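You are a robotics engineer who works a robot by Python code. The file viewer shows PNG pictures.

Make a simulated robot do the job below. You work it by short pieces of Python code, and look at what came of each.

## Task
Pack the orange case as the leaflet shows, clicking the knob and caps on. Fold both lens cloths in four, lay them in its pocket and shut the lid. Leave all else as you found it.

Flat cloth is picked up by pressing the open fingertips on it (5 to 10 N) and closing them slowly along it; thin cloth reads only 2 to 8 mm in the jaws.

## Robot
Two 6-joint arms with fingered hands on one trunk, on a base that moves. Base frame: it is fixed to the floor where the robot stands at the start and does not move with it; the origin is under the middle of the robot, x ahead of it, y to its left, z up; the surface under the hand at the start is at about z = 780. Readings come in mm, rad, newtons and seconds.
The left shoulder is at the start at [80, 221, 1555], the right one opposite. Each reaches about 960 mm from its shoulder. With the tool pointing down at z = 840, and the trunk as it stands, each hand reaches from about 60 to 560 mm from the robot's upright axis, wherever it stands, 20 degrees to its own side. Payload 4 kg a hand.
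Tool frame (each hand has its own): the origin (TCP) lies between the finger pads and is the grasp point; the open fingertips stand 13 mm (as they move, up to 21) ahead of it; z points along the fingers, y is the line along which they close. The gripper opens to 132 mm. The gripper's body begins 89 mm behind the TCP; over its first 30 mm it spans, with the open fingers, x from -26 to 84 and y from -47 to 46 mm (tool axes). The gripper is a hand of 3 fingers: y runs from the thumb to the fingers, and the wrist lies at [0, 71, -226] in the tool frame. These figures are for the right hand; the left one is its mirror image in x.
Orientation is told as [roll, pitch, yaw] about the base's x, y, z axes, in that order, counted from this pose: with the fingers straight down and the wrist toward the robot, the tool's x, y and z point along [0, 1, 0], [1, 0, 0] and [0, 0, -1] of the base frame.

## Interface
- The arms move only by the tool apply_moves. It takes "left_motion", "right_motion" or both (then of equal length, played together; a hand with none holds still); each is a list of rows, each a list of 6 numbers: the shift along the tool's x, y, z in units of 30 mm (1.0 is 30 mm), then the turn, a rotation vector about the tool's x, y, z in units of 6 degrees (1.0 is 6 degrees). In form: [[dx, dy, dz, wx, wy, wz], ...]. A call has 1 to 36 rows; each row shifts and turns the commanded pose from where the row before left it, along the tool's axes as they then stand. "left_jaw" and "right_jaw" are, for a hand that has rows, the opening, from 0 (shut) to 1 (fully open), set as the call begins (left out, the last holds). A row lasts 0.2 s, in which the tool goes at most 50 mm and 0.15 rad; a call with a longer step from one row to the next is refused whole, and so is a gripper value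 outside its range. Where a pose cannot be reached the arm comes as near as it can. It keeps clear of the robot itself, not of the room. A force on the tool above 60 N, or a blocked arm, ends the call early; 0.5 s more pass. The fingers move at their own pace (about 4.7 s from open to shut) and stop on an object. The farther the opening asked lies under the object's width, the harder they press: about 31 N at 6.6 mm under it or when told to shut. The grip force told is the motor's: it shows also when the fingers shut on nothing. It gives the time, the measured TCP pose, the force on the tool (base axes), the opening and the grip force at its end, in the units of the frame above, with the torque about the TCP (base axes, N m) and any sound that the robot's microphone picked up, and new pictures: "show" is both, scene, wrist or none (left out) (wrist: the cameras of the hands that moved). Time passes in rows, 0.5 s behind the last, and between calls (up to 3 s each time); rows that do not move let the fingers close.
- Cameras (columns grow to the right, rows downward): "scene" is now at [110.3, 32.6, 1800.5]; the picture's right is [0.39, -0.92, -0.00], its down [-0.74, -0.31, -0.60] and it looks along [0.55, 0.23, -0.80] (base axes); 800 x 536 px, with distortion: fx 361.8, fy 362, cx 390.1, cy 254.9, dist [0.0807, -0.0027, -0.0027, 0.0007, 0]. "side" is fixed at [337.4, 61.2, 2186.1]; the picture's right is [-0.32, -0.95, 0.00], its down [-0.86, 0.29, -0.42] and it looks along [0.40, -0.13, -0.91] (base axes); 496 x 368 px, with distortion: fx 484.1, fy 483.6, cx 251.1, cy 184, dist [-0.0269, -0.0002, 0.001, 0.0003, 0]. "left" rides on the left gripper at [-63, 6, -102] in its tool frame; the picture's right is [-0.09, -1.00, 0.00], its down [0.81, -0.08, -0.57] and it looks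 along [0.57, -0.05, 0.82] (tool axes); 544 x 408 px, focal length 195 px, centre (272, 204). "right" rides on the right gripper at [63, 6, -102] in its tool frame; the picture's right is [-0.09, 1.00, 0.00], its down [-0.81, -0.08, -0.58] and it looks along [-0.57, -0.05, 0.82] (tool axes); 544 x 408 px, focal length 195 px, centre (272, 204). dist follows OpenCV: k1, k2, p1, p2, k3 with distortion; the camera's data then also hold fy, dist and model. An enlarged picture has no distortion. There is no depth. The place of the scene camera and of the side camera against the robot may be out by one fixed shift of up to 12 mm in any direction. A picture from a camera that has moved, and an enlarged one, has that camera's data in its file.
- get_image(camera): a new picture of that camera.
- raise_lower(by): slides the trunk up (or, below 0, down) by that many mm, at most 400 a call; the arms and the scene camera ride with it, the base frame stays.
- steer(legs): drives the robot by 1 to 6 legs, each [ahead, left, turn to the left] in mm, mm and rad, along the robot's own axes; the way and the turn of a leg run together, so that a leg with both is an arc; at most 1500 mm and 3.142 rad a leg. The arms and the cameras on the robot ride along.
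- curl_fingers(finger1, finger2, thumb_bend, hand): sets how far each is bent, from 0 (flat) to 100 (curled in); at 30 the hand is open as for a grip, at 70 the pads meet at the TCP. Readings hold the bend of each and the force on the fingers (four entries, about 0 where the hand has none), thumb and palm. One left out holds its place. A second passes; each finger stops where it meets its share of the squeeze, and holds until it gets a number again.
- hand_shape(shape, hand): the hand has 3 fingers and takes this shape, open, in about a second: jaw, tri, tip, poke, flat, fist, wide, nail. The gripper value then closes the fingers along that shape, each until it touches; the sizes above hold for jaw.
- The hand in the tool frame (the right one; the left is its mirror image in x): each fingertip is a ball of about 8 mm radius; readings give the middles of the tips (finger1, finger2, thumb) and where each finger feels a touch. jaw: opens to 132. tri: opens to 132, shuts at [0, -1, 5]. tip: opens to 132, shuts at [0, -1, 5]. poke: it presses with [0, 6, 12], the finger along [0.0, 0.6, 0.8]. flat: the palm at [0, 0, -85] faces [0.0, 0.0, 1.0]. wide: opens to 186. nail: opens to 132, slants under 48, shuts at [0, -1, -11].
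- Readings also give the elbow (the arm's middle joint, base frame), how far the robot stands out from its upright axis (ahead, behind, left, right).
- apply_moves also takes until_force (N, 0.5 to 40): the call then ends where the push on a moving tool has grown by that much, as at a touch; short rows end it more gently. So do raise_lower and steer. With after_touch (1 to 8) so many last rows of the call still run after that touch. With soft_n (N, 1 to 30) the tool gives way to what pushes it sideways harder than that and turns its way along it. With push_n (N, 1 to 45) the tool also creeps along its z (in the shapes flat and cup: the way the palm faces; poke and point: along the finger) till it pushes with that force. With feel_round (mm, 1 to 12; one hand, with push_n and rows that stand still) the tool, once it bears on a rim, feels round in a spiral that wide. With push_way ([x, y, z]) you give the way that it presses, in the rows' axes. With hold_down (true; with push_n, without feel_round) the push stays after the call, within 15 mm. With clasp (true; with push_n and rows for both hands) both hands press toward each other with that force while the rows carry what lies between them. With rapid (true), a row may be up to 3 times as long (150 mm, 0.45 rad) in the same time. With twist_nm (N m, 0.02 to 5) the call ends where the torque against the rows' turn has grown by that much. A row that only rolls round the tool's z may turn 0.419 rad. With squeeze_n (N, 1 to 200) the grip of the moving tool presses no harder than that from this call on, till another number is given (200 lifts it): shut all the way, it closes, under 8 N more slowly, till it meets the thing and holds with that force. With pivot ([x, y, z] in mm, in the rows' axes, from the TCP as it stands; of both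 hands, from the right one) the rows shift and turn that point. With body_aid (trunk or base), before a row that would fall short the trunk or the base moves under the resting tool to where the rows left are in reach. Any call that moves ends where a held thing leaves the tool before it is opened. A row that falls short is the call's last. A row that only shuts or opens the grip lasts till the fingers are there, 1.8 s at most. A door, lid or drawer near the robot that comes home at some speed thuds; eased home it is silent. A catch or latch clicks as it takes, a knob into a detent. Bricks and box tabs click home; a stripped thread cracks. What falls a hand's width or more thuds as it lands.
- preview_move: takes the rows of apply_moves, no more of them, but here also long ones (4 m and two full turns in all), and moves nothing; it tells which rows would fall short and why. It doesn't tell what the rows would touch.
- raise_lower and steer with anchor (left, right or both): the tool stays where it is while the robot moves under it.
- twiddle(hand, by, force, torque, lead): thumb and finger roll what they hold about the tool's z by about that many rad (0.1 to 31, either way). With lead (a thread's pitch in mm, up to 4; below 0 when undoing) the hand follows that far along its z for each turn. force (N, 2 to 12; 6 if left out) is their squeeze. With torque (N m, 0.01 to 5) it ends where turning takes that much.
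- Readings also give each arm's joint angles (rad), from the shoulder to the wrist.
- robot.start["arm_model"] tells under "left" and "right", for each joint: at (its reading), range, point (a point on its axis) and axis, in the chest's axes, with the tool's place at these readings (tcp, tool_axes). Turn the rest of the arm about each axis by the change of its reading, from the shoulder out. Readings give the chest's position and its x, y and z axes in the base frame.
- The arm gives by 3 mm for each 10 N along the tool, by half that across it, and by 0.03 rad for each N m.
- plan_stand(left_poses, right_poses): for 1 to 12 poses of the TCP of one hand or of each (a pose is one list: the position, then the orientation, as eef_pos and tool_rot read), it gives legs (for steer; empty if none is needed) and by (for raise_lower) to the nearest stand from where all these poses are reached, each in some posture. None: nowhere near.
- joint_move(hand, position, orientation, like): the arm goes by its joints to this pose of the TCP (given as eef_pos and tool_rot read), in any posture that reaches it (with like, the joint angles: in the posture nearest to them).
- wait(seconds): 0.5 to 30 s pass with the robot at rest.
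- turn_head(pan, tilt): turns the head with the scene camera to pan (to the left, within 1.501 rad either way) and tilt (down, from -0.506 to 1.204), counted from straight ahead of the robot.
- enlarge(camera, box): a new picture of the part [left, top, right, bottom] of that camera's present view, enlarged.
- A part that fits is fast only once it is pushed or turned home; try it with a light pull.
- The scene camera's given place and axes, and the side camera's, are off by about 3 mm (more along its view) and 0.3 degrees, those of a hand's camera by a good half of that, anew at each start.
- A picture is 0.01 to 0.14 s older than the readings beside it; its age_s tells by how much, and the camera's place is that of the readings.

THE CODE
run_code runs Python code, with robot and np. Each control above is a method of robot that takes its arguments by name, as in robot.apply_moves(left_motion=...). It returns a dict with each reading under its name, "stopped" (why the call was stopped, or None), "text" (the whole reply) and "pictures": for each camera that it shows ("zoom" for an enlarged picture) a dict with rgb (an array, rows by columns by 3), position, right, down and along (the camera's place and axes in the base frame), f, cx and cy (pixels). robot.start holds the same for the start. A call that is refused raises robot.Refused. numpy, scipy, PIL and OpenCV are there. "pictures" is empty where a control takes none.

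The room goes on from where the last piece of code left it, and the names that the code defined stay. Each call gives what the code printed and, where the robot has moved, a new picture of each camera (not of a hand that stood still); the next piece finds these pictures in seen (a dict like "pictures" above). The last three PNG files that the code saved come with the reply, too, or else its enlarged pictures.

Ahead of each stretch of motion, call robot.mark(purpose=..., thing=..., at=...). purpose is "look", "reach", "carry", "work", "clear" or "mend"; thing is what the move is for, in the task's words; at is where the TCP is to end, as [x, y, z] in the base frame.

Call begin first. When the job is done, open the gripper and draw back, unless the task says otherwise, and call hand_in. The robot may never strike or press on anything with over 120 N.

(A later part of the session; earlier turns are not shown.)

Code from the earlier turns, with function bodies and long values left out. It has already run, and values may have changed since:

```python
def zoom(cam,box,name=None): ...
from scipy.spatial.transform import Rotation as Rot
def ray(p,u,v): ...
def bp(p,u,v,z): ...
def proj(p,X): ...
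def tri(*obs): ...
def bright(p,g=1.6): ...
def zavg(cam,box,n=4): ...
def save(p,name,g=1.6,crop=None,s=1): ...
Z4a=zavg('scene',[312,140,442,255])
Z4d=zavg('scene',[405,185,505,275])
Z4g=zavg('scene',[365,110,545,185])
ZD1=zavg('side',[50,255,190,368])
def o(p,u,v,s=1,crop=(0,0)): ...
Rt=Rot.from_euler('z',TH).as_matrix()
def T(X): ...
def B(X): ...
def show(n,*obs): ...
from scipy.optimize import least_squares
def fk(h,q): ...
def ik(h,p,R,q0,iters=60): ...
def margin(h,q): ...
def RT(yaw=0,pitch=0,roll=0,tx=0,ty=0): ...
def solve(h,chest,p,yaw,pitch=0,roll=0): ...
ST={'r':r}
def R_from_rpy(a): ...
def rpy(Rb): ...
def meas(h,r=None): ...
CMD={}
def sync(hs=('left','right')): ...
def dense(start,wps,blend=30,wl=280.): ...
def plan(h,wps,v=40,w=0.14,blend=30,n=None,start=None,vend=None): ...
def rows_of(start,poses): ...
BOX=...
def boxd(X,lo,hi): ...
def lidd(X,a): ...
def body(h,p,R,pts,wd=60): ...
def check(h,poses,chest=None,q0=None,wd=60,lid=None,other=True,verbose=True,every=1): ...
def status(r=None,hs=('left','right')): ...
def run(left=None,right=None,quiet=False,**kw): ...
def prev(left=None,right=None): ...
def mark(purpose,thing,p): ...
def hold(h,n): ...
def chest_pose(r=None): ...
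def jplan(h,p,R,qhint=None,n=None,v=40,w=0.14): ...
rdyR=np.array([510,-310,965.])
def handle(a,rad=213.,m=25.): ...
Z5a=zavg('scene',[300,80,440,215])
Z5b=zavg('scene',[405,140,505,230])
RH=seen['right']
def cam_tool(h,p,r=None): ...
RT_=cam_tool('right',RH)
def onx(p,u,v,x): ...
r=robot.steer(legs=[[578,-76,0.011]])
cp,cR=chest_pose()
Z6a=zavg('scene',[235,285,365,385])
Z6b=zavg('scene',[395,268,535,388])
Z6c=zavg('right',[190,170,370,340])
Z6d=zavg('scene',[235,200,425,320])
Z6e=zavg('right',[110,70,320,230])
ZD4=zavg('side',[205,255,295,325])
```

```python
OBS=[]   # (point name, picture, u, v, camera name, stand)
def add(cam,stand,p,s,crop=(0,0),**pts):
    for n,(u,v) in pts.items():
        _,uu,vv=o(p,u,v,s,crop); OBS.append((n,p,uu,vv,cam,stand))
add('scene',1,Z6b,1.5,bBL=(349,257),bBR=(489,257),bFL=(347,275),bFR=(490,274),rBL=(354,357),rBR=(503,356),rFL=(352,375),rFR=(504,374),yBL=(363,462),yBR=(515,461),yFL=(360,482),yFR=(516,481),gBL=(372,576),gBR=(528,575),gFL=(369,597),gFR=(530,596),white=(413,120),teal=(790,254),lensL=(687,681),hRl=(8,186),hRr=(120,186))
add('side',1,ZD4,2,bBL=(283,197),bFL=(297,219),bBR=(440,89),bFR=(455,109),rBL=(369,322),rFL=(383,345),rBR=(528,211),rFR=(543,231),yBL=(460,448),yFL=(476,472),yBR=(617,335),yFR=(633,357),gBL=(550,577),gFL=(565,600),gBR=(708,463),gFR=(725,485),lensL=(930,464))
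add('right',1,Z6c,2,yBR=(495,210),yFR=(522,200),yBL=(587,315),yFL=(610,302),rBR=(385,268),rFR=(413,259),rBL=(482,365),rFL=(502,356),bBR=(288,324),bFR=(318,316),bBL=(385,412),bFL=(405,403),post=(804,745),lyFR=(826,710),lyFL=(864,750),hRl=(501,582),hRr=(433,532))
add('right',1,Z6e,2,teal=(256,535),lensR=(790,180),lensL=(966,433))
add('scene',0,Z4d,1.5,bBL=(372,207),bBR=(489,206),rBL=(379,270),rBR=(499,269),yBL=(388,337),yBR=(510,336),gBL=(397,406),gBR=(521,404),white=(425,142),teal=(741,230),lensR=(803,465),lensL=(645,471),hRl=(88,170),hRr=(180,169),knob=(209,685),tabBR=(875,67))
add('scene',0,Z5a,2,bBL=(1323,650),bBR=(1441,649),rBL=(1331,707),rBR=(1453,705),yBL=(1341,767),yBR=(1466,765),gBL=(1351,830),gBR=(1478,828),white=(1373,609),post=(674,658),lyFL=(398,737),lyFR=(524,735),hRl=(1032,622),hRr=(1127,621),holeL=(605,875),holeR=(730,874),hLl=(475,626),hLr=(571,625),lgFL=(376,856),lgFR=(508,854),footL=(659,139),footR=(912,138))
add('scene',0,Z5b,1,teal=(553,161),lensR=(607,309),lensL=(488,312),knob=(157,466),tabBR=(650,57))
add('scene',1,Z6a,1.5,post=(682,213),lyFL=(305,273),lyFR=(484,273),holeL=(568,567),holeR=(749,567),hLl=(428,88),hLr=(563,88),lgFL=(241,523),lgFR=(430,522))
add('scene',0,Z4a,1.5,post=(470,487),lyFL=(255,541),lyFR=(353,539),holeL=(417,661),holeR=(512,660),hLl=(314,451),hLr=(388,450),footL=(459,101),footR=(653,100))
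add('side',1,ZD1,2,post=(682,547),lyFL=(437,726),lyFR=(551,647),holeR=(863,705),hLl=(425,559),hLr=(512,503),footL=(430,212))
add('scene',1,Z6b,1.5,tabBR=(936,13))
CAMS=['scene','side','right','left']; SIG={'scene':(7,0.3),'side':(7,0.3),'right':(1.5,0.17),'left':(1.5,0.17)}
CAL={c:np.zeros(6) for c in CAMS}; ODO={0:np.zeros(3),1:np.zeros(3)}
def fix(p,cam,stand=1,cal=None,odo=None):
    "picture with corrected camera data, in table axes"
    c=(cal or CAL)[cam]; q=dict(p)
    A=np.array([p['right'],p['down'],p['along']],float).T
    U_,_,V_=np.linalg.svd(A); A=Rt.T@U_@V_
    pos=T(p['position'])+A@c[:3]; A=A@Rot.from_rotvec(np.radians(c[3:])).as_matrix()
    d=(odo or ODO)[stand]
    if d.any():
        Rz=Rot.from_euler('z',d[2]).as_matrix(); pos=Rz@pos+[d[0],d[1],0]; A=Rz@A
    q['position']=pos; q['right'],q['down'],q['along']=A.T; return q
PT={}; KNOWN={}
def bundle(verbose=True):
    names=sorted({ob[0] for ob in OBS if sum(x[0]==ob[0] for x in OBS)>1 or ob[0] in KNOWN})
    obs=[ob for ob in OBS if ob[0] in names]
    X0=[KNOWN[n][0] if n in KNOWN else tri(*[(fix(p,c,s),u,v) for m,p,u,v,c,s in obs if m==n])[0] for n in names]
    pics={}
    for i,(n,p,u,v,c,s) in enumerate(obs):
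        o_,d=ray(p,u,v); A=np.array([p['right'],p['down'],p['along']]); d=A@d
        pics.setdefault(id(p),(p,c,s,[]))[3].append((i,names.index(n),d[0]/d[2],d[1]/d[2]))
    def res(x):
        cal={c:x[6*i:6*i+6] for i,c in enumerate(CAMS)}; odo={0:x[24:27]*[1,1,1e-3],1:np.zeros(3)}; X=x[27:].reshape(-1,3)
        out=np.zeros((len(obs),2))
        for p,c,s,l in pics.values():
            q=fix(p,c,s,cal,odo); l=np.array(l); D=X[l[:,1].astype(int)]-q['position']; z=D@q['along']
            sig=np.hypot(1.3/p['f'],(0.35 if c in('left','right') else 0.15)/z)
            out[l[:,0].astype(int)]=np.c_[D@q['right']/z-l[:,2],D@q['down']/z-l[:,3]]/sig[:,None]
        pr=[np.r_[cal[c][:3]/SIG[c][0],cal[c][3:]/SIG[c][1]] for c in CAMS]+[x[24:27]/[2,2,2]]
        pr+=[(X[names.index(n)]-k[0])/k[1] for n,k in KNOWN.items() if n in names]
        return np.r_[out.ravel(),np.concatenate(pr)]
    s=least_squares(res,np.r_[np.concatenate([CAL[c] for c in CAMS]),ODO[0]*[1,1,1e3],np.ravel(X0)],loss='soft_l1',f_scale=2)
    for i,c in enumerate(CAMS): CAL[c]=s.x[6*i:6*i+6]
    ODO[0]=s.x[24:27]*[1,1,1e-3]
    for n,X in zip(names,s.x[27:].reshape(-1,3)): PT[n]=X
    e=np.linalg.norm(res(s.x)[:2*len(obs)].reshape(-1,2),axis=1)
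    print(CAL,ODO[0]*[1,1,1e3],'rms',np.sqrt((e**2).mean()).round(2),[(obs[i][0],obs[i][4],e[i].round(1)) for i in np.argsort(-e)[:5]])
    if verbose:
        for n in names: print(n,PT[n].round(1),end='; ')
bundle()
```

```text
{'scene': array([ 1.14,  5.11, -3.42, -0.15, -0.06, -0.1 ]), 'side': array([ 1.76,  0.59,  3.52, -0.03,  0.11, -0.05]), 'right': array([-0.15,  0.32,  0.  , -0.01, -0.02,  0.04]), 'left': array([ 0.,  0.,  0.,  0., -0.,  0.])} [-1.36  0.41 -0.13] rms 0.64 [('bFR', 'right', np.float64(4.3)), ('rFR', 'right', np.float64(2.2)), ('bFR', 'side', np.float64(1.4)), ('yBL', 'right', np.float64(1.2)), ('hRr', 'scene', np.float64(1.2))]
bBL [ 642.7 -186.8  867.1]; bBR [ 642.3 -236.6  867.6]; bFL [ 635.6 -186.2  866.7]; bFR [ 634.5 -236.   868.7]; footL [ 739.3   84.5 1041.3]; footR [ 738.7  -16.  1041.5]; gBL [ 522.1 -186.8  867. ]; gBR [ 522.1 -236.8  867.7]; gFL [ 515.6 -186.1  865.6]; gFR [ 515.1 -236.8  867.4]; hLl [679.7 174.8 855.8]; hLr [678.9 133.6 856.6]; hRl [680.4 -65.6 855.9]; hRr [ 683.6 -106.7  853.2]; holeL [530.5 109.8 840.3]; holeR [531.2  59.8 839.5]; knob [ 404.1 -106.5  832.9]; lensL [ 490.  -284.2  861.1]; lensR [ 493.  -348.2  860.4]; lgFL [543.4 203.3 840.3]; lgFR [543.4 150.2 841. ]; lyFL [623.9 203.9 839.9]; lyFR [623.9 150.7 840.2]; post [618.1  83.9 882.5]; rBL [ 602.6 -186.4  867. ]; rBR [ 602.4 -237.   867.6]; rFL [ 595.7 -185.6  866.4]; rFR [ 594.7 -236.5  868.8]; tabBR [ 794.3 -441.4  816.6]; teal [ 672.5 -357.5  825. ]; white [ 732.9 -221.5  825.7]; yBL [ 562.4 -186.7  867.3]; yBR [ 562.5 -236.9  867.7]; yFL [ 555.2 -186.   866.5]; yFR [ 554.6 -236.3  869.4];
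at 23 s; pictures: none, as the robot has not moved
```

```python
def P_(p,cam,u,v,z,s=1,stand=1,crop=(0,0)):
    _,uu,vv=o(p,u,v,s,crop); return bp(fix(p,cam,stand),uu,vv,z)
for n,c in dict(Y=[(323,204),(497,204),(315,233),(491,233)],B=[(293,320),(472,320),(285,352),(467,351)],G=[(262,444),(447,444),(253,478),(440,477)],R=[(229,576),(418,576),(219,613),(411,612)]).items():
    X=np.array([P_(Z6a,'scene',u,v,840,1.5) for u,v in c]); print(n,X.mean(0),'len',(X[0,1]+X[2,1]-X[1,1]-X[3,1])/2,'wid',(X[0,0]+X[1,0]-X[2,0]-X[3,0])/2, X[:,0])
print('slot floor',[P_(Z6a,'scene',243,604,z,1.5) for z in (818,820,822)])
print('hole',P_(Z6a,'scene',516,572,840,1.5),P_(Z6a,'scene',620,562,840,1.5),P_(Z6a,'scene',575,519,840,1.5),P_(Z6a,'scene',560,615,840,1.5))
print('post dia',P_(Z6a,'scene',668,222,878,1.5),P_(Z6a,'scene',702,222,878,1.5),'base',P_(Z6a,'scene',705,290,840,1.5))
print('case',P_(Z6a,'scene',120,690,855,1.5),P_(Z6a,'scene',285,98,855,1.5),P_(Z6b,'scene',241,197,855,1.5),P_(Z6b,'scene',264,692,855,1.5),'bottom',P_(Z6a,'scene',165,746,815.5,1.5),P_(Z6b,'scene',258,737,815.5,1.5))
print('divider',P_(Z6a,'scene',848,680,854,1.5),P_(Z6a,'scene',910,111,854,1.5))
print('white',P_(Z6b,'scene',357,120,825.5,1.5),P_(Z6b,'scene',471,120,825.5,1.5),'hole',P_(Z6b,'scene',399,120,825.5,1.5),P_(Z6b,'scene',428,120,825.5,1.5))
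print('lens',P_(Z6b,'scene',642,684,861,1.5),P_(Z6b,'scene',730,684,861,1.5))
print('rack',P_(Z6b,'scene',336,693,815.5,1.5),P_(Z6b,'scene',541,693,815.5,1.5))
print('teal',P_(Z5b,'scene',500,161,825,1,0),P_(Z5b,'scene',606,161,825,1,0))
print('knob',P_(Z5b,'scene',135,466,833,1,0),P_(Z5b,'scene',179,466,833,1,0))
print('cap',[P_(Z6c,'right',276,492,z,2) for z in (826,828,830)],P_(Z6c,'right',239,490,828,2),P_(Z6c,'right',314,494,828,2))
print('rail',tri((fix(ZD4,'side'),*o(ZD4,558,662,2)[1:]),(fix(Z6b,'scene'),*o(Z6b,338,666,1.5)[1:])))
print('table',P_(Z6a,'scene',70,805,815.5,1.5),P_(Z6a,'scene',276,68,815.5,1.5))
save(Z6d,'a.png',1.8,s=1.5)
```

```text
Y [642.92 177.69 840.  ] len 52.7878483800624 wid 10.210484025235075 [647.96 648.1  637.75 637.88]
B [602.87 177.39 840.  ] len 52.797323862789455 wid 10.442084254245628 [608.02 608.15 597.41 597.88]
G [562.7 177.  840. ] len 52.74115508543156 wid 10.435881973821438 [567.85 567.98 557.26 557.7 ]
R [522.43 176.76 840.  ] len 52.30616004308473 wid 10.661279250846007 [527.7  527.82 516.89 517.31]
slot floor [array([529.75, 205.59, 818.  ]), array([528.82, 204.81, 820.  ]), array([527.89, 204.03, 822.  ])]
hole [529.07 123.89 840.  ] [532.1   95.63 840.  ] [544.95 110.27 840.  ] [516.54 109.57 840.  ]
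post dia [618.09  88.74 878.  ] [618.11  79.01 878.  ] base [618.43  84.18 840.  ]
case [488.45 217.73 855.  ] [676.31 218.2  855.  ] [ 676.58 -151.    855.  ] [ 488.5  -151.46  855.  ] bottom [489.66 217.89 815.5 ] [ 490.26 -151.61  815.5 ]
divider [492.09  26.45 854.  ] [672.73  27.09 854.  ]
white [ 733.08 -199.61  825.5 ] [ 733.2  -244.08  825.5 ] hole [ 733.12 -215.99  825.5 ] [ 733.15 -227.31  825.5 ]
lens [ 488.8  -269.77  861.  ] [ 488.86 -297.4   861.  ]
rack [ 505.32 -178.14  815.5 ] [ 505.48 -246.25  815.5 ]
teal [ 673.14 -325.8   825.  ] [ 672.5  -388.79  825.  ]
knob [404.1  -95.48 833.  ] [ 403.87 -117.9   833.  ]
cap [array([ 749.09, -137.68,  826.  ]), array([ 746.86, -139.51,  828.  ]), array([ 744.63, -141.35,  830.  ])] [ 758.96 -149.62  828.  ] [ 734.35 -129.12  828.  ]
rail (array([ 508.45, -178.93,  829.66]), [1.0, 1.0])
table [473.26 239.28 815.5 ] [715.06 240.66 815.5 ]
at 23 s; pictures: a.png
```

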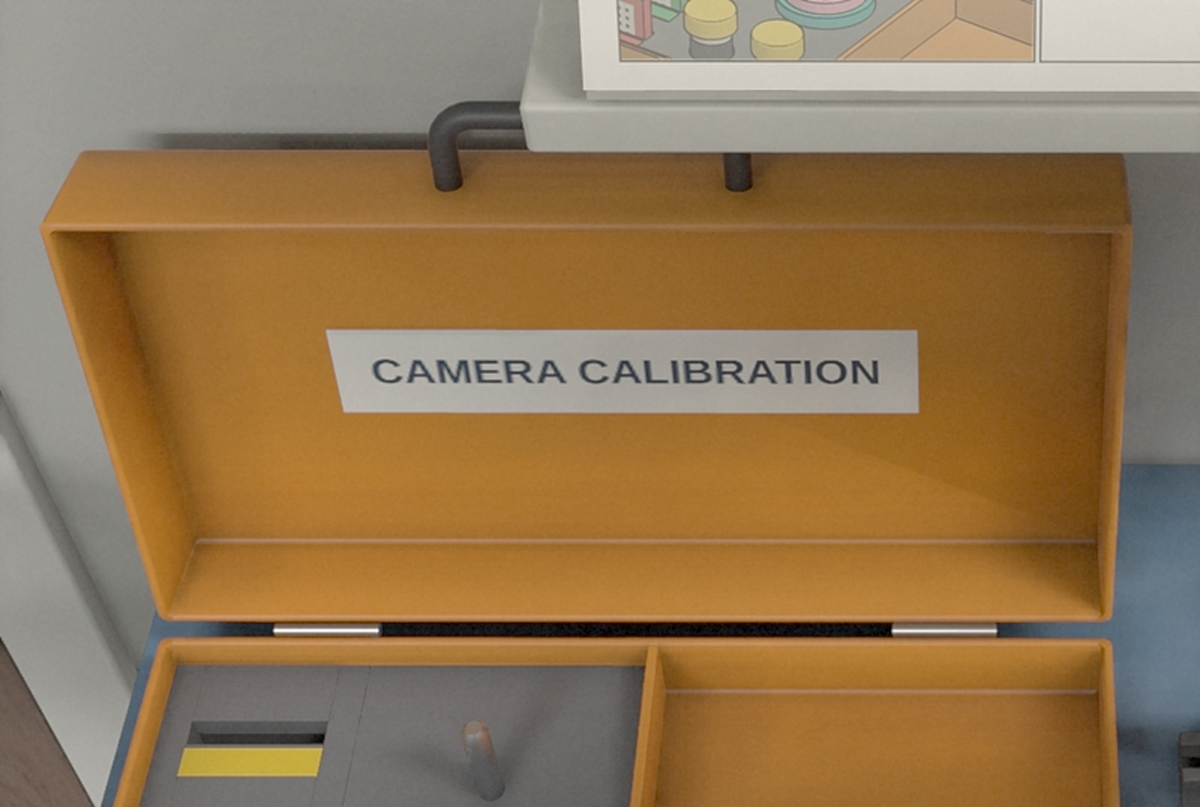

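```python
ZT=815.5; HU,HZ=680.,856.
X,e=tri((fix(Z6d,'scene'),*o(Z6d,526,151,1.5)[1:]),(fix(Z4g,'scene',0),*o(Z4g,66,331,1.5)[1:])); print('shelf bottom FL',X,e)
BOX.update({'wall':([795,-3000,0],[900,3000,3000]),'table':([200,-442,790],[795,240,ZT]),'shelf':([586,-448,1195],[800,15,1216]),'leaflet':([598,-435,1216],[800,0,1290]),
  'case':([488,-152,ZT],[677,218,855]),'trayshelf':([572,-1300,1065],[800,-455,1160])})
def body(h,p,R,pts,wd=60):
    sx=1 if h=='right' else -1; hs=[]; y=wd/2+8; k=36+y*0.5
    for x,sg in((-12,1),(12,1),(0,-1)): hs+=[(x,sg*(y*0.72+21),-13,10),(x,sg*k,-45,14),(x,sg*(k+30)/2,-70,13)]
    for yy in(-20,0,20):
        for z in(-112,-130): hs.append((0,yy,z,28))
    hs+=[(67,6,-105,18),(45,6,-125,14),(0,25,-172,42),(0,70,-226,52)]
    hs=np.array(hs,float); hs[:,0]*=sx
    X=hs[:,:3]@R.T+p; rad=hs[:,3]; names=['finger']*9+['palm']*6+['cam','cam','adapter','wrist']
    for a,b,rr,nm in((5,3,48,'forearm'),(3,1,60,'upper')):
        for s in np.linspace(0.15,1,7): X=np.vstack([X,pts[a]+(pts[b]-pts[a])*s]); rad=np.r_[rad,rr]; names.append(nm)
    return X,rad,names
def J(w): return float(np.clip((w+2)/136,0,1))
RACK=dict(blue=638.6,red=598.6,yellow=558.6,green=518.6); SLOT=dict(yellow=642.9,blue=602.9,green=562.7,red=522.5)
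R180=RT(180)
hov=np.array([558.6,-211.6,890.])
ps=plan('right',[(hov+[0,-5,25],R180),(hov,R180)],blend=40); check('right',ps,wd=17)
mark('reach','yellow plate',hov-[0,0,25])
r=run(right=ps,right_jaw=J(17)); print(r['right_fingertips'])
H1=zavg('right',[170,110,374,263]); save(H1,'a.png',1.8,s=2)
H1b=zavg('right',[120,190,420,408])
```

```text
shelf bottom FL [ 580.16   12.2  1206.33] [0.5, 0.5]
right 6 rows; ikerr 0.0 margin 0.11 dq 0.07 {} q [-0.29  0.05  0.    2.04 -0.19 -1.42 -2.88]
right at [ 559.38 -211.47  889.1 ] cmd-err [ 0.78  0.13 -0.9 ] [ 0.11  0.11 -0.02] F [ 0.28  0.23 -0.3 ] w 17.6 g 0.1
t 25.1 chest z 1349.9 stopped: None ["right joints allow a turn about the tool's z of: [1.222, 0.0]"]
[[12.0, 17.7, 4.9], [-12.5, 16.7, 5.5], [-0.1, -17.6, 4.5]]
at 25 s; pictures: scene, right, side, a.png
```

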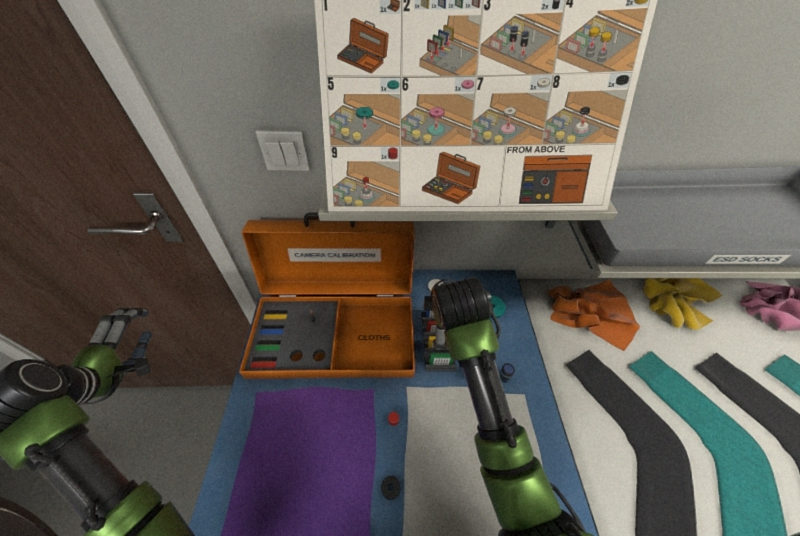

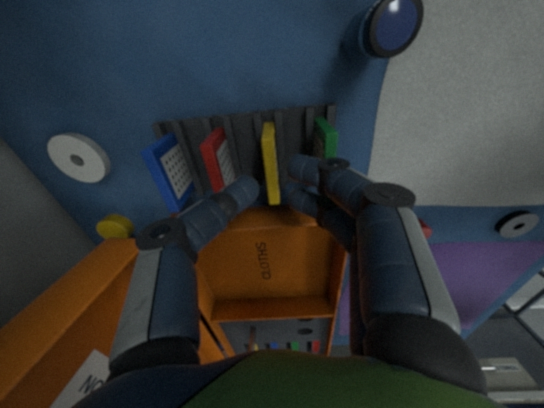

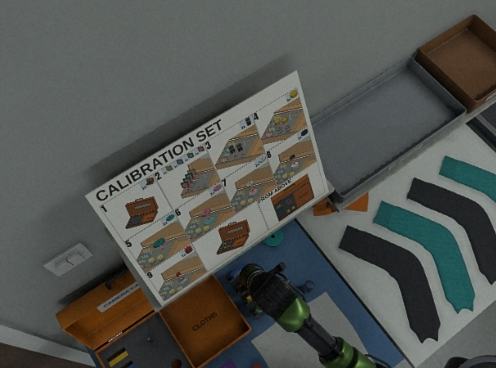

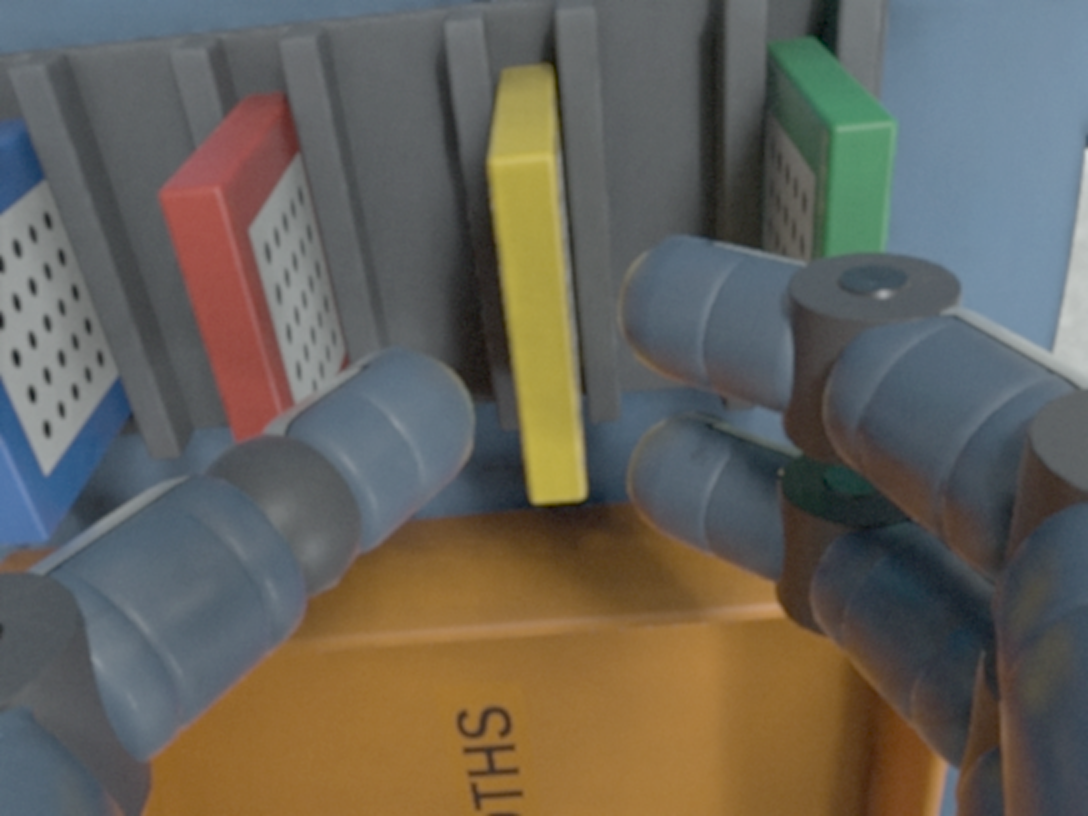

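```python
OBS[:]=[ob for ob in OBS if not(ob[4]=='right' and ob[0] in('bFR','rFR','yFR') and ob[1] is Z6c)]
add('right',1,H1,2,yBR=(488,162),yFR=(558,156),yBL=(529,504),yFL=(588,501),rBR=(162,193),rFR=(224,190),gBR=(832,127),gFR=(896,121))
add('right',1,seen['right'],1,white=(76.5,159.5))
bundle()
q=fix(H1,'right')
print()
def onv(q,u,v,s,vv,ax=1):
    _,a,b=o(q,u,v,s); o_,d=ray(q,a,b); return o_+d*(vv-o_[ax])/d[ax]
print(onv(q,501,69,2,-236.7),onv(q,553,64,2,-236.7))
p,R=meas('right'); print(proj(q,np.array(ST['r']['right_fingertips'])@R.T+p)*2)
```

```text
{'scene': array([ 1.04,  5.21, -3.72, -0.16, -0.07, -0.11]), 'side': array([ 1.7 ,  0.77,  3.23, -0.03,  0.1 , -0.09]), 'right': array([ 0.4 ,  0.21, -0.07, -0.01, -0.01,  0.04]), 'left': array([-0., -0., -0.,  0.,  0., -0.])} [-1.39  0.4  -0.32] rms 0.46 [('yFL', 'scene', np.float64(1.4)), ('hRr', 'scene', np.float64(1.0)), ('hLr', 'side', np.float64(1.0)), ('yBR', 'scene', np.float64(0.9)), ('rFR', 'side', np.float64(0.9))]
bBL [ 642.5 -186.6  867. ]; bBR [ 642.  -236.4  867.4]; bFL [ 635.3 -185.9  866.6]; bFR [ 635.6 -236.4  867.2]; footL [ 739.    84.8 1041.2]; footR [ 738.2  -15.8 1041.5]; gBL [ 522.  -186.7  866.7]; gBR [ 522.3 -236.7  867. ]; gFL [ 515.4 -186.   865.2]; gFR [ 515.1 -236.7  866.9]; hLl [679.3 175.1 855.7]; hLr [678.6 133.9 856.6]; hRl [680.  -65.4 855.9]; hRr [ 683.2 -106.5  853.1]; holeL [530.2 110.1 840.2]; holeR [530.9  60.1 839.4]; knob [ 403.5 -106.3  833.1]; lensL [ 489.7 -284.   861.1]; lensR [ 492.4 -347.9  860.5]; lgFL [543.  203.6 840.3]; lgFR [543.  150.5 841. ]; lyFL [623.5 204.2 840. ]; lyFR [623.4 151.  840.3]; post [617.7  84.1 882.5]; rBL [ 602.4 -186.2  866.9]; rBR [ 602.1 -236.7  867.7]; rFL [ 595.4 -185.4  866.4]; rFR [ 594.7 -236.5  868.4]; tabBR [ 794.3 -441.3  816.4]; teal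 [ 672.1 -357.2  825. ]; white [ 733.9 -221.6  824.3]; yBL [ 562.6 -186.5  866.8]; yBR [ 562.5 -236.7  867.5]; yFL [ 554.7 -185.9  866.7]; yFR [ 554.7 -236.6  868.2]; 
[ 562.67 -236.7   821.53] [ 554.63 -236.7   821.67]
[[684.19 308.47]
 [678.82 487.64]
 [389.17 428.88]]
at 25 s; pictures: none, as the robot has not moved
```

```python
def shut(h,sq=12,w=None,**kw):
    a={h+'_jaw':0.0 if w is None else J(w)}
    return run(**{h:hold(h,1)},squeeze_n=sq,**a,**kw)
def opn(h,w,**kw): return run(**{h:hold(h,1)},**{h+'_jaw':J(w)},**kw)
g=np.array([558.6,-211.5,865.])
mark('reach','yellow plate',g)
r=run(right=plan('right',[(g,R180)],v=15))
r=shut('right',12); print(r['right_finger forces'],r['right_fingertips'])
assert 4<r['right_gripper_width']<10
tgt=np.array([642.6,177.4,900.])
ps=plan('right',[(g+[0,0,52],R180),(np.array([642.6,20,935]),R180),(np.array([642.6,140,935]),R180),(tgt+[0,0,14],R180),(tgt,R180)],blend=30); check('right',ps,wd=8)
print(np.array([p for p,_ in ps]).round())
```

```text
right at [ 559.57 -211.53  864.2 ] cmd-err [ 0.97 -0.03 -0.8 ] [ 0.11 -0.   -0.02] F [-0.59 -0.24  0.4 ] w 17.6 g 0.1
t 26.3 chest z 1349.9 stopped: None ["right joints allow a turn about the tool's z of: [1.222, 0.0]"]
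right at [ 559.51 -211.4   864.1 ] cmd-err [ 0.91  0.1  -0.9 ] [ 0.11 -0.   -0.02] F [-0.35 -0.1   0.3 ] w 4.4 g 12.2
t 27.6 chest z 1349.8 stopped: None ["right joints allow a turn about the tool's z of: [1.222, 0.0]"]
[5.4, 5.4, 0.0, 0.0, 10.5, 0.1] [[12.8, 10.0, 5.2], [-12.1, 9.8, 4.6], [-0.4, -9.4, 4.0]]
right 14 rows; ikerr 0.0 margin 0.12 dq 0.19 {'shelf': (-12, 'wrist'), 'leaflet': (12, 'wrist'), 'lid': (-3, 'finger')} q [-0.85  0.91  0.    0.69 -0.55 -1.16 -2.19]
[[ 559. -212.  884.]
 [ 562. -203.  917.]
 [ 574. -168.  920.]
 [ 587. -134.  923.]
 [ 599.  -99.  926.]
 [ 612.  -64.  928.]
 [ 625.  -29.  931.]
 [ 637.    5.  934.]
 [ 643.   42.  935.]
 [ 643.   79.  935.]
 [ 643.  116.  935.]
 [ 643.  152.  928.]
 [ 643.  174.  912.]
 [ 643.  177.  900.]]
at 28 s; pictures: scene, right, side
```

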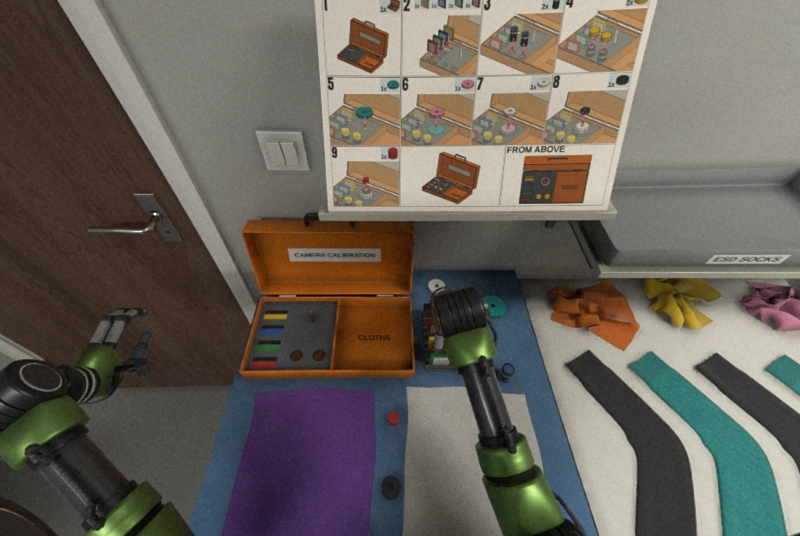

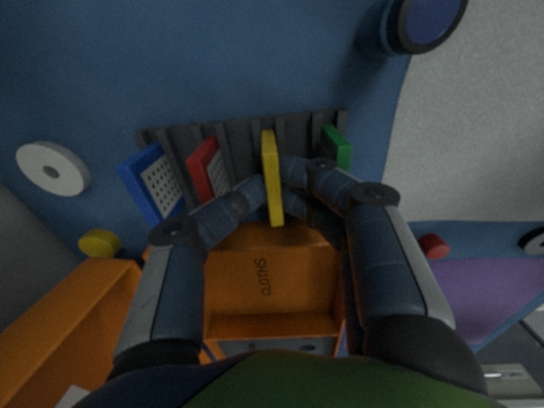

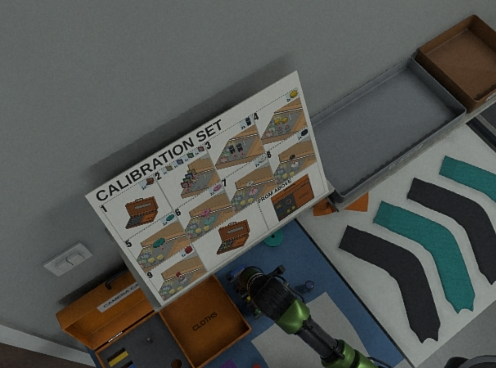

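```python
BOX['shelf']=([579,-448,1203],[800,15,1226]); BOX['leaflet']=([590,-435,1226],[800,0,1290])
def lidd(X,a):
    a=np.radians(a); e=np.array([-np.cos(a),np.sin(a)]); m=np.array([np.sin(a),np.cos(a)])
    Y=X[:,[0,2]]-[HU,HZ]; L=np.c_[Y@e,X[:,1],Y@m]
    bs=[([3,-152,43],[192,218,47]),([3,-152,0],[7,218,47]),([188,-152,0],[192,218,47]),([3,214,0],[192,218,47]),([3,-152,0],[192,-148,47]),([192,-22,18],[226,90,32])]
    return np.min([boxd(L,*b) for b in bs],0)
tgt=np.array([641.8,177.4,891.])
ps=plan('right',[(g+[0,0,52],R180),(np.array([580,110,917]),R180),(tgt+[0,0,18],R180),(tgt,R180)],blend=30); check('right',ps,wd=8)
mark('carry','yellow plate',tgt-[0,0,26])
r=run(right=ps)
H2=zavg('right',[190,105,350,225]); save(H2,'a.png',1.8,s=2)
Z7=zavg('scene',[240,280,340,360]); save(Z7,'b.png',1.8,s=1.5)
```

```text
right 14 rows; ikerr 0.0 margin 0.12 dq 0.24 {'shelf': (44, 'wrist'), 'case': (39, 'finger'), 'lid': (24, 'finger')} q [-0.85  0.92  0.    0.66 -0.56 -1.14 -2.17]
right at [642.67 177.52 889.7 ] cmd-err [ 0.87  0.12 -1.3 ] [ 0.11 -0.   -0.02] F [-0.25 -0.13  0.  ] w 4.4 g 11.5
t 31.0 chest z 1349.9 stopped: None ["right joints allow a turn about the tool's z of: [0.349, -0.524]"]
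at 31 s; pictures: scene, right, side, a.png, b.png
```

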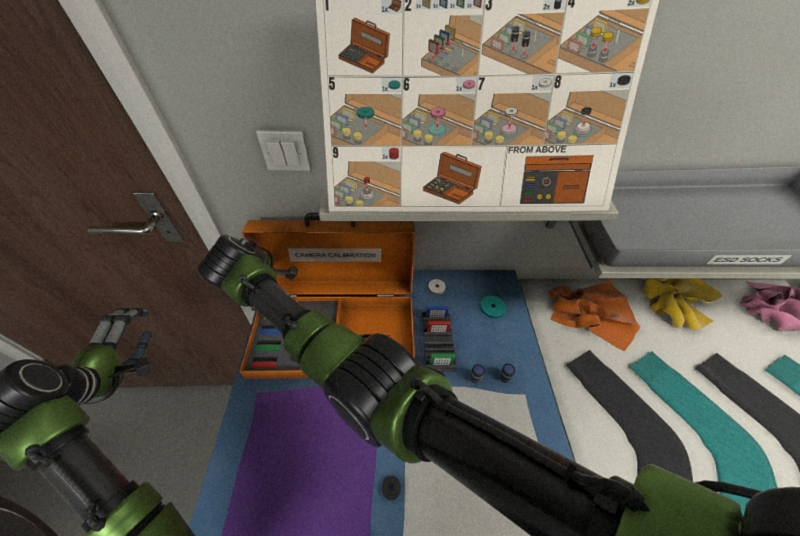

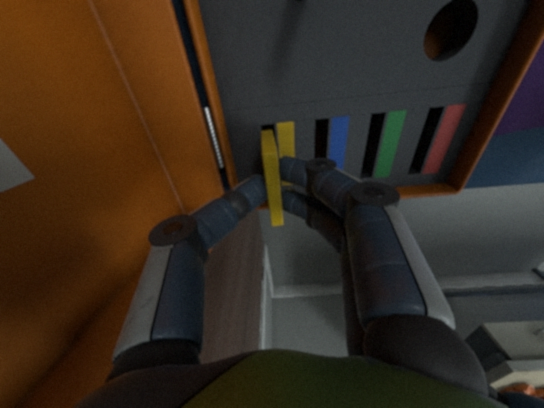

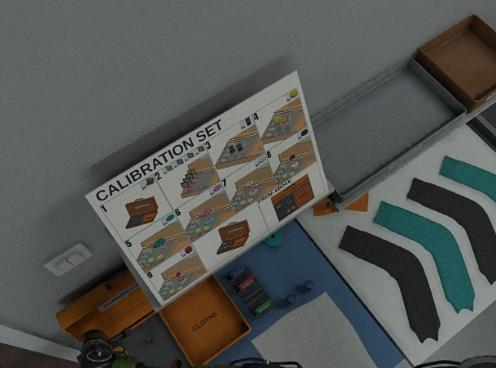

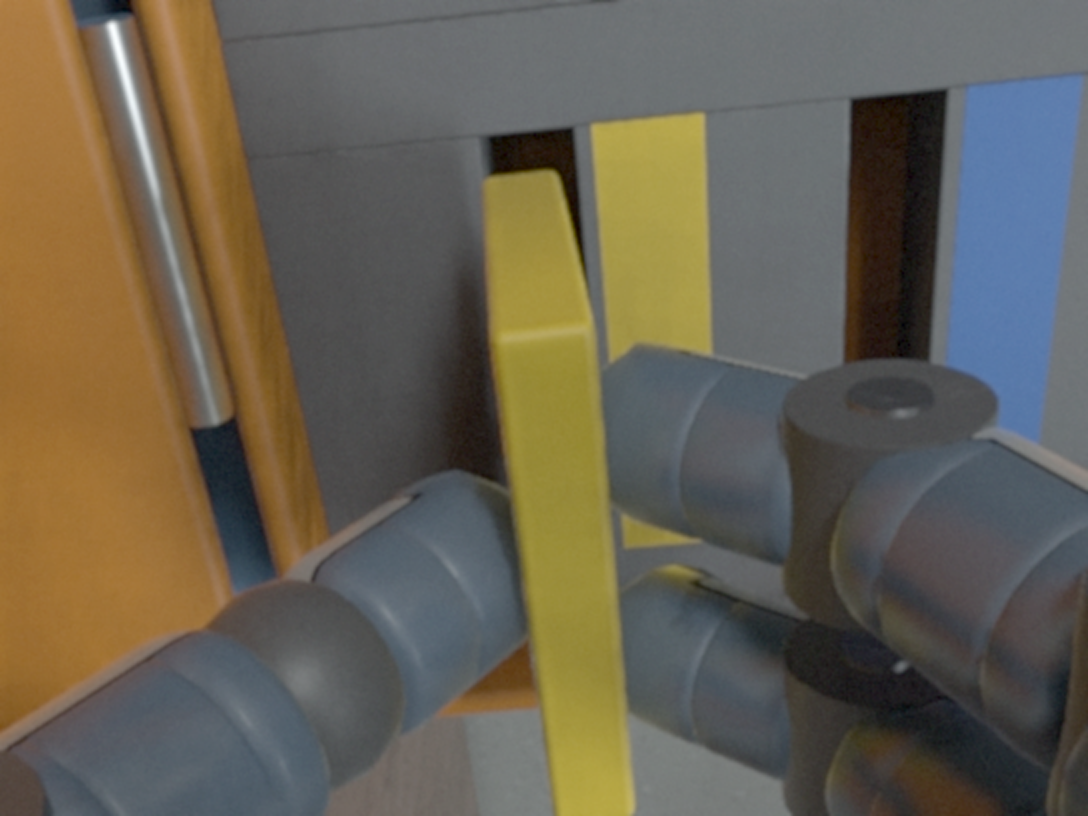

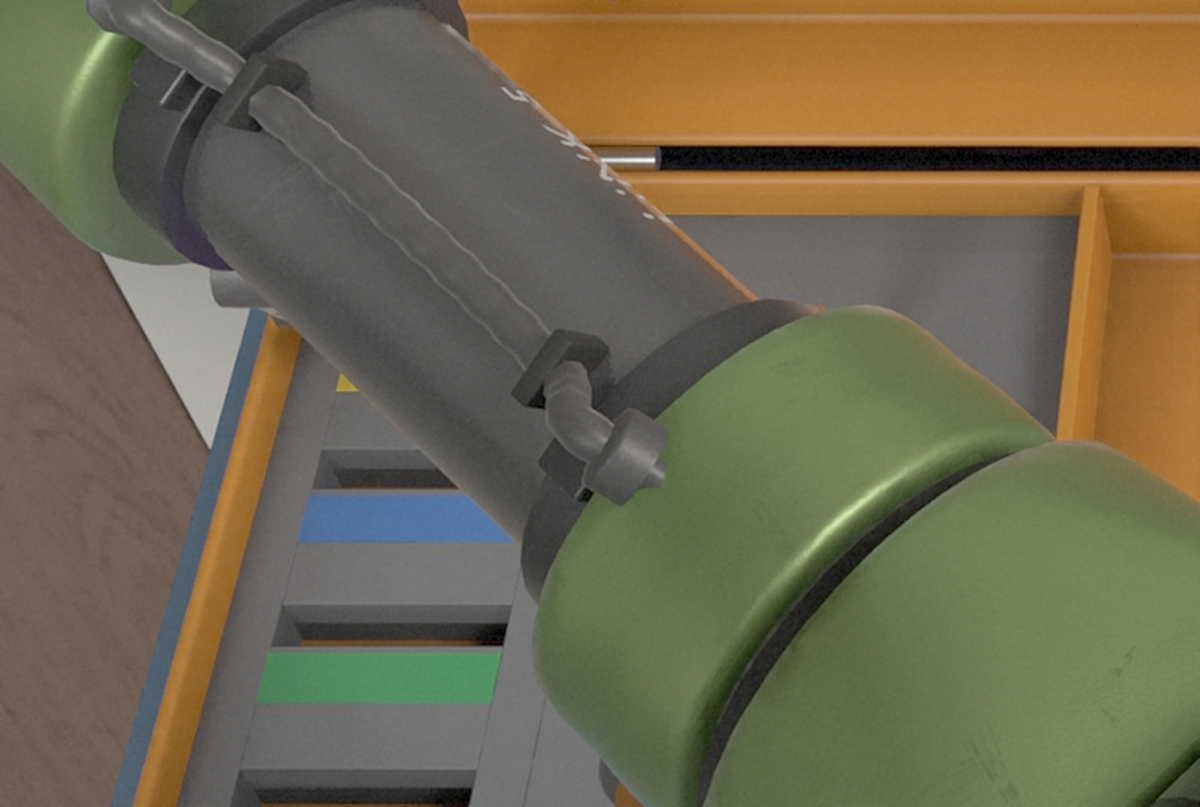

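```python
print('slot',P_(H2,'right',483,136,840,2),P_(H2,'right',573,128,840,2),'blue',P_(H2,'right',851,100,840,2),P_(H2,'right',947,91,840,2))
print('label',P_(H2,'right',706,112,840.2,2),P_(H2,'right',591,124,840.2,2),P_(H2,'right',624,549,840.2,2))
print('plate bot',P_(H2,'right',484,177,847.1,2),P_(H2,'right',555,168,847.1,2),'top',P_(H2,'right',499,336,893.1,2),P_(H2,'right',592,328,893.1,2))
```

```text
slot [647.41 149.49 840.  ] [637.6 149.6 840. ] blue [607.7  149.58 840.  ] [597.52 149.64 840.  ]
label [623.22 149.28 840.2 ] [635.62 149.33 840.2 ] [635.55 202.24 840.2 ]
plate bot [647.3  151.97 847.1 ] [639.76 151.77 847.1 ] top [644.09 152.1  893.1 ] [636.91 152.15 893.1 ]
at 31 s; pictures: none, as the robot has not moved
```

```python
p0=CMD['right'][0]; a=p0+[-0.8,-1.0,-3]; b=a.copy(); b[2]=860; b[0]+=0.4
mark('carry','yellow plate',b)
r=run(right=plan('right',[(a,R180),(b,R180)],v=5,blend=0),until_force=4)
H=zavg('right',[190,105,350,225],2); save(H,'a.png',1.8,s=1.5)
```

```text
right at [643.24 177.66 863.  ] cmd-err [1.84 1.26 3.  ] [ 0.11 -0.   -0.02] F [-0.43 -0.39  1.4 ] w 5.6 g 11.7
t 33.3 chest z 1349.8 stopped: stopped in row 8 (right hand): the force on the tool changed by as much as was asked; the commanded pose now lies on the row's line, as far along as the tool got ["right joints allow a turn about the tool's z of: [0.175, -0.524]", "stopped in row 8 (right hand): the force on the tool changed by as much as was asked; the commanded pose now lies on the row's line, as far along as the tool got"]
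at 33 s; pictures: scene, right, side, a.png
```

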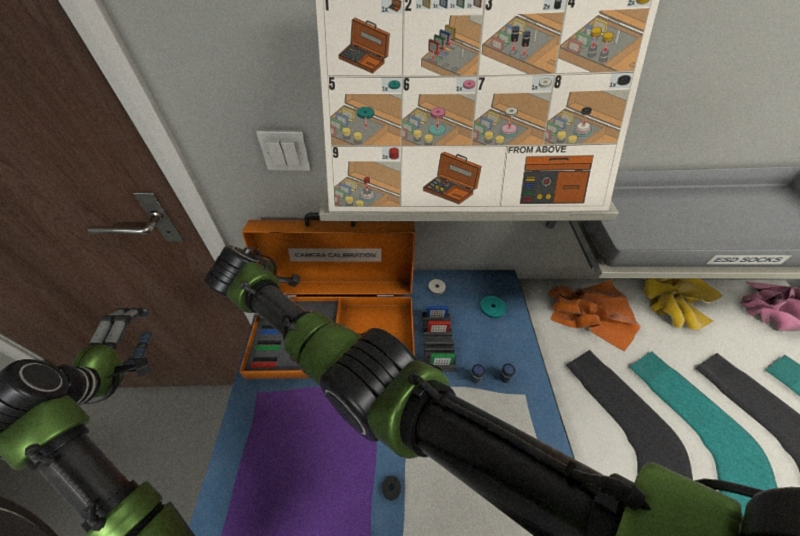

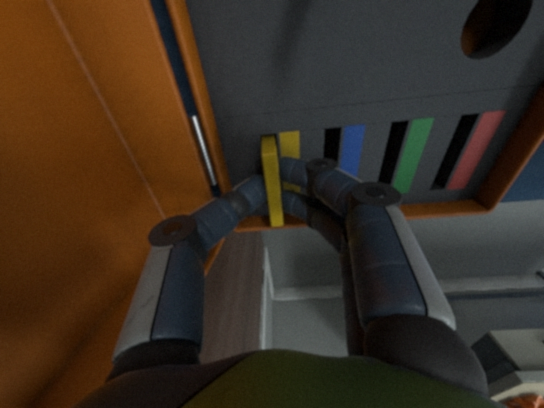

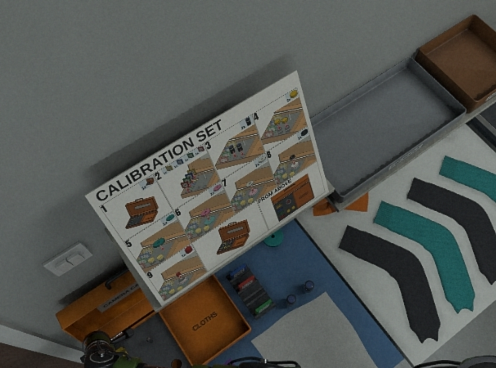

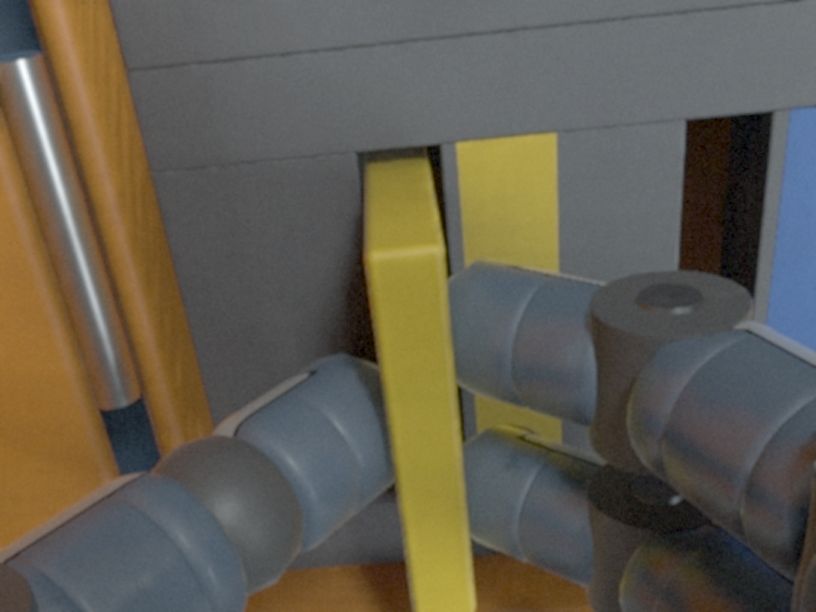

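```python
def release_plate(name):
    p=CMD['right'][0]; mark('clear',name+' plate',p+[0,0,40]); return opn('right',17,quiet=True)
def fetch_plate(name):
    p=CMD['right'][0]; g=np.array([RACK[name],-211.5,864.5])
    ps=plan('right',[(p+[0,0,42],R180),(g+[0,0,40],R180),(g+[0,0,22],R180)],blend=26); check('right',ps,wd=17)
    mark('reach',name+' plate',g); run(right=ps)
    e=meas('right')[0]-CMD['right'][0]
    run(right=plan('right',[(g-e,R180)],v=14))
    r=shut('right',12); assert 3.5<r['right_gripper_width']<10
    g=CMD['right'][0]; tgt=np.array([SLOT[name]-0.9,176.2,890.])-e
    um=min(SLOT[name],592)
    ps=plan('right',[(g+[0,0,52],R180),(np.array([um,40,917]),R180),(np.array([um,120,917]),R180),(tgt+[0,0,24],R180),(tgt,R180)],blend=24); check('right',ps,wd=8)
    mark('carry',name+' plate',tgt-[0,0,27]); run(right=ps)
    H=zavg('right',[190,105,350,225],3); save(H,'a.png',1.8,s=2); return H
release_plate('yellow')
H=fetch_plate('blue')
```

```text
right 13 rows; ikerr 0.0 margin 0.08 dq 0.23 {'shelf': (21, 'wrist'), 'case': (30, 'finger'), 'lid': (-1, 'finger')} q [-0.24  0.23  0.    1.8  -0.16 -1.35 -2.92]
right at [ 638.27 -212.24  887.9 ] cmd-err [-0.33 -0.74  1.4 ] [-0.17  0.   -0.02] F [-0.15 -0.16  0.2 ] w 18.4 g 0.0
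t 38.8 chest z 1349.9 stopped: None ["right joints allow a turn about the tool's z of: [1.396, 0.0]"]
right at [ 638.73 -211.75  867.9 ] cmd-err [-0.21 -0.99  4.8 ] [-0.17  0.11  0.09] F [ 0.08 -0.44  7.8 ] w 18.8 g 0.0
t 39.9 chest z 1350.1 stopped: None ["right joints allow a turn about the tool's z of: [1.571, 0.0]"]
right at [ 639.48 -211.67  867.6 ] cmd-err [ 0.55 -0.9   4.5 ] [-0.17  0.11  0.09] F [ 1.06 -0.64  7.6 ] w 7.2 g 12.4
t 41.4 chest z 1349.9 stopped: None ["right joints allow a turn about the tool's z of: [1.571, 0.0]"]
right 14 rows; ikerr 0.0 margin 0.09 dq 0.18 {'shelf': (12, 'wrist'), 'leaflet': (36, 'wrist'), 'case': (37, 'finger'), 'lid': (16, 'finger')} q [-0.89  0.79  0.    0.89 -0.55 -1.25 -2.19]
right at [600.88 176.53 889.6 ] cmd-err [-1.45 -0.41  1.  ] [-0.11  0.11 -0.02] F [-0.35 -0.1   0.1 ] w 7.2 g 12.4
t 44.7 chest z 1349.9 stopped: None ["right joints allow a turn about the tool's z of: [0.698, -0.698]"]
at 45 s; pictures: scene, right, side, a.png
```

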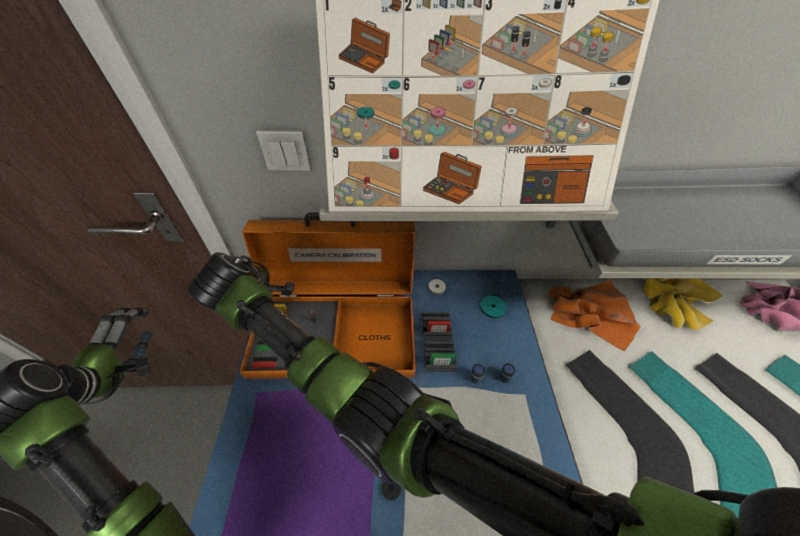

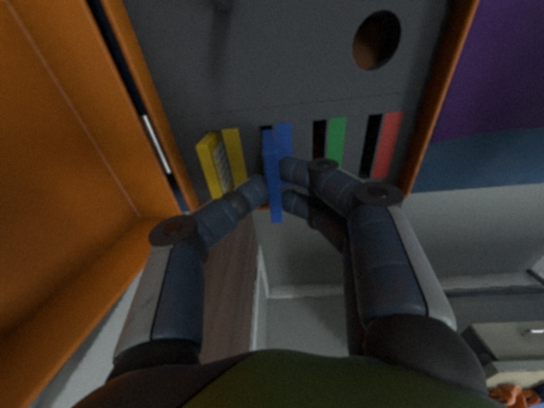

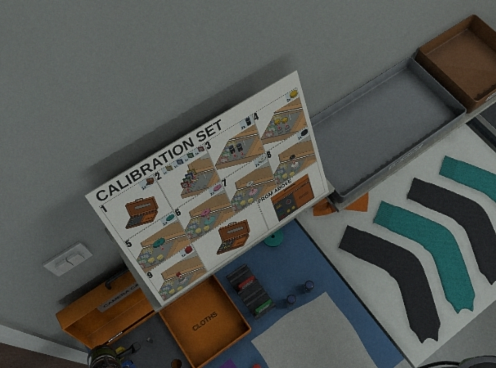

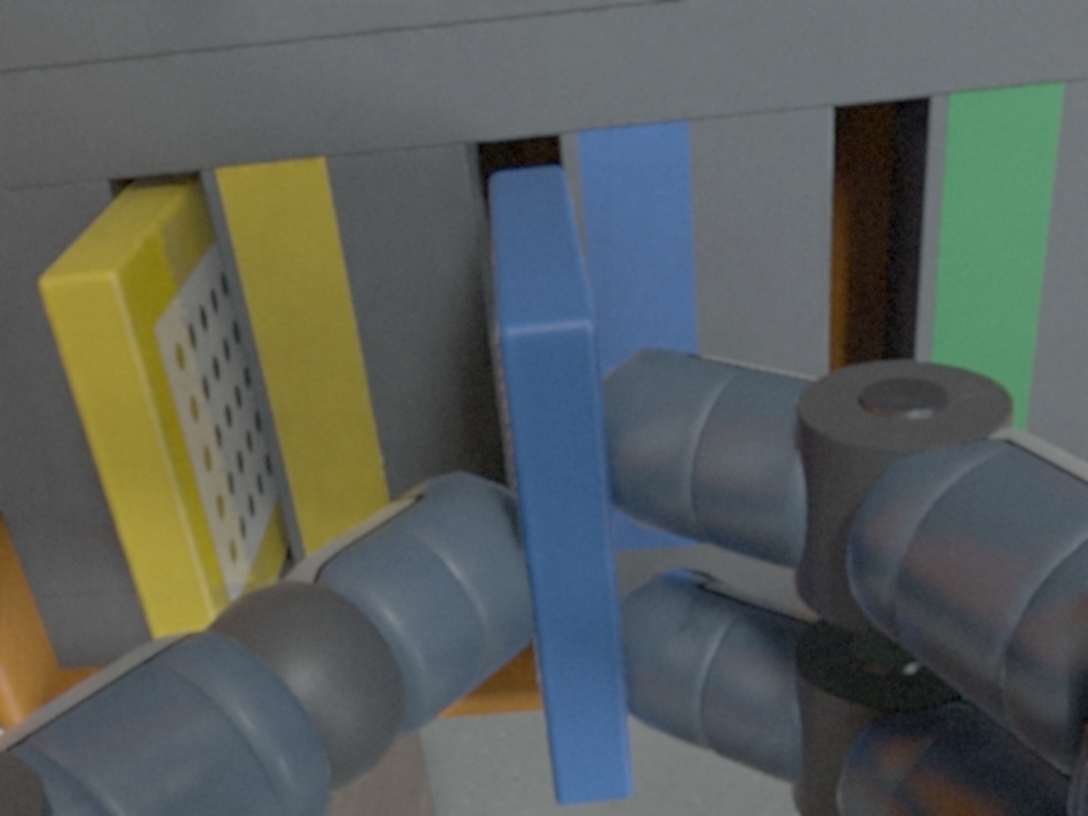

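```python
def plate_fix(H,s1,s2,b1,b2,t1,t2,dz):
    z=meas('right')[0][2]
    S=(P_(H,'right',*s1,840,2)+P_(H,'right',*s2,840,2))/2
    Bm=(P_(H,'right',*b1,z-dz,2)+P_(H,'right',*b2,z-dz,2))/2; Tp=(P_(H,'right',*t1,z-dz+46,2)+P_(H,'right',*t2,z-dz+46,2))/2
    d=np.array([S[0]-Bm[0],S[1]+1.4-Bm[1],0]); print('slot',S,'bot',Bm,'top',Tp,'d',d); return d
def seat_plate(name,d,dz):
    p0=CMD['right'][0]; zm=meas('right')[0][2]; a=p0+d+[0,0,-1.5]; b=p0+d+[0.4,0,820.4+dz-3-zm]
    mark('carry',name+' plate',b)
    return run(right=plan('right',[(a,R180),(b,R180)],v=5,blend=0),until_force=4)
d=plate_fix(H,(468,143),(560,134),(489,173),(563,164),(504,331),(594,323),46.1)
assert np.abs(d).max()<2.5
r=seat_plate('blue',d,46.1)
H=zavg('right',[190,105,350,225],2); save(H,'a.png',1.8,s=1.5)
```

```text
slot [602.23 149.15 840.  ] bot [601.11 151.53 843.5 ] top [598.53 152.3  889.5 ] d [ 1.12 -0.98  0.  ]
right at [603.07 176.17 866.7 ] cmd-err [-0.78  0.22  4.2 ] [ 0.    0.   -0.02] F [ 0.04 -0.22  1.1 ] w 7.2 g 11.7
t 46.8 chest z 1349.8 stopped: stopped in row 7 (right hand): the force on the tool changed by as much as was asked; the commanded pose now lies on the row's line, as far along as the tool got ["right joints allow a turn about the tool's z of: [0.524, -0.698]", "stopped in row 7 (right hand): the force on the tool changed by as much as was asked; the commanded pose now lies on the row's line, as far along as the tool got"]
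at 47 s; pictures: scene, right, side, a.png
```

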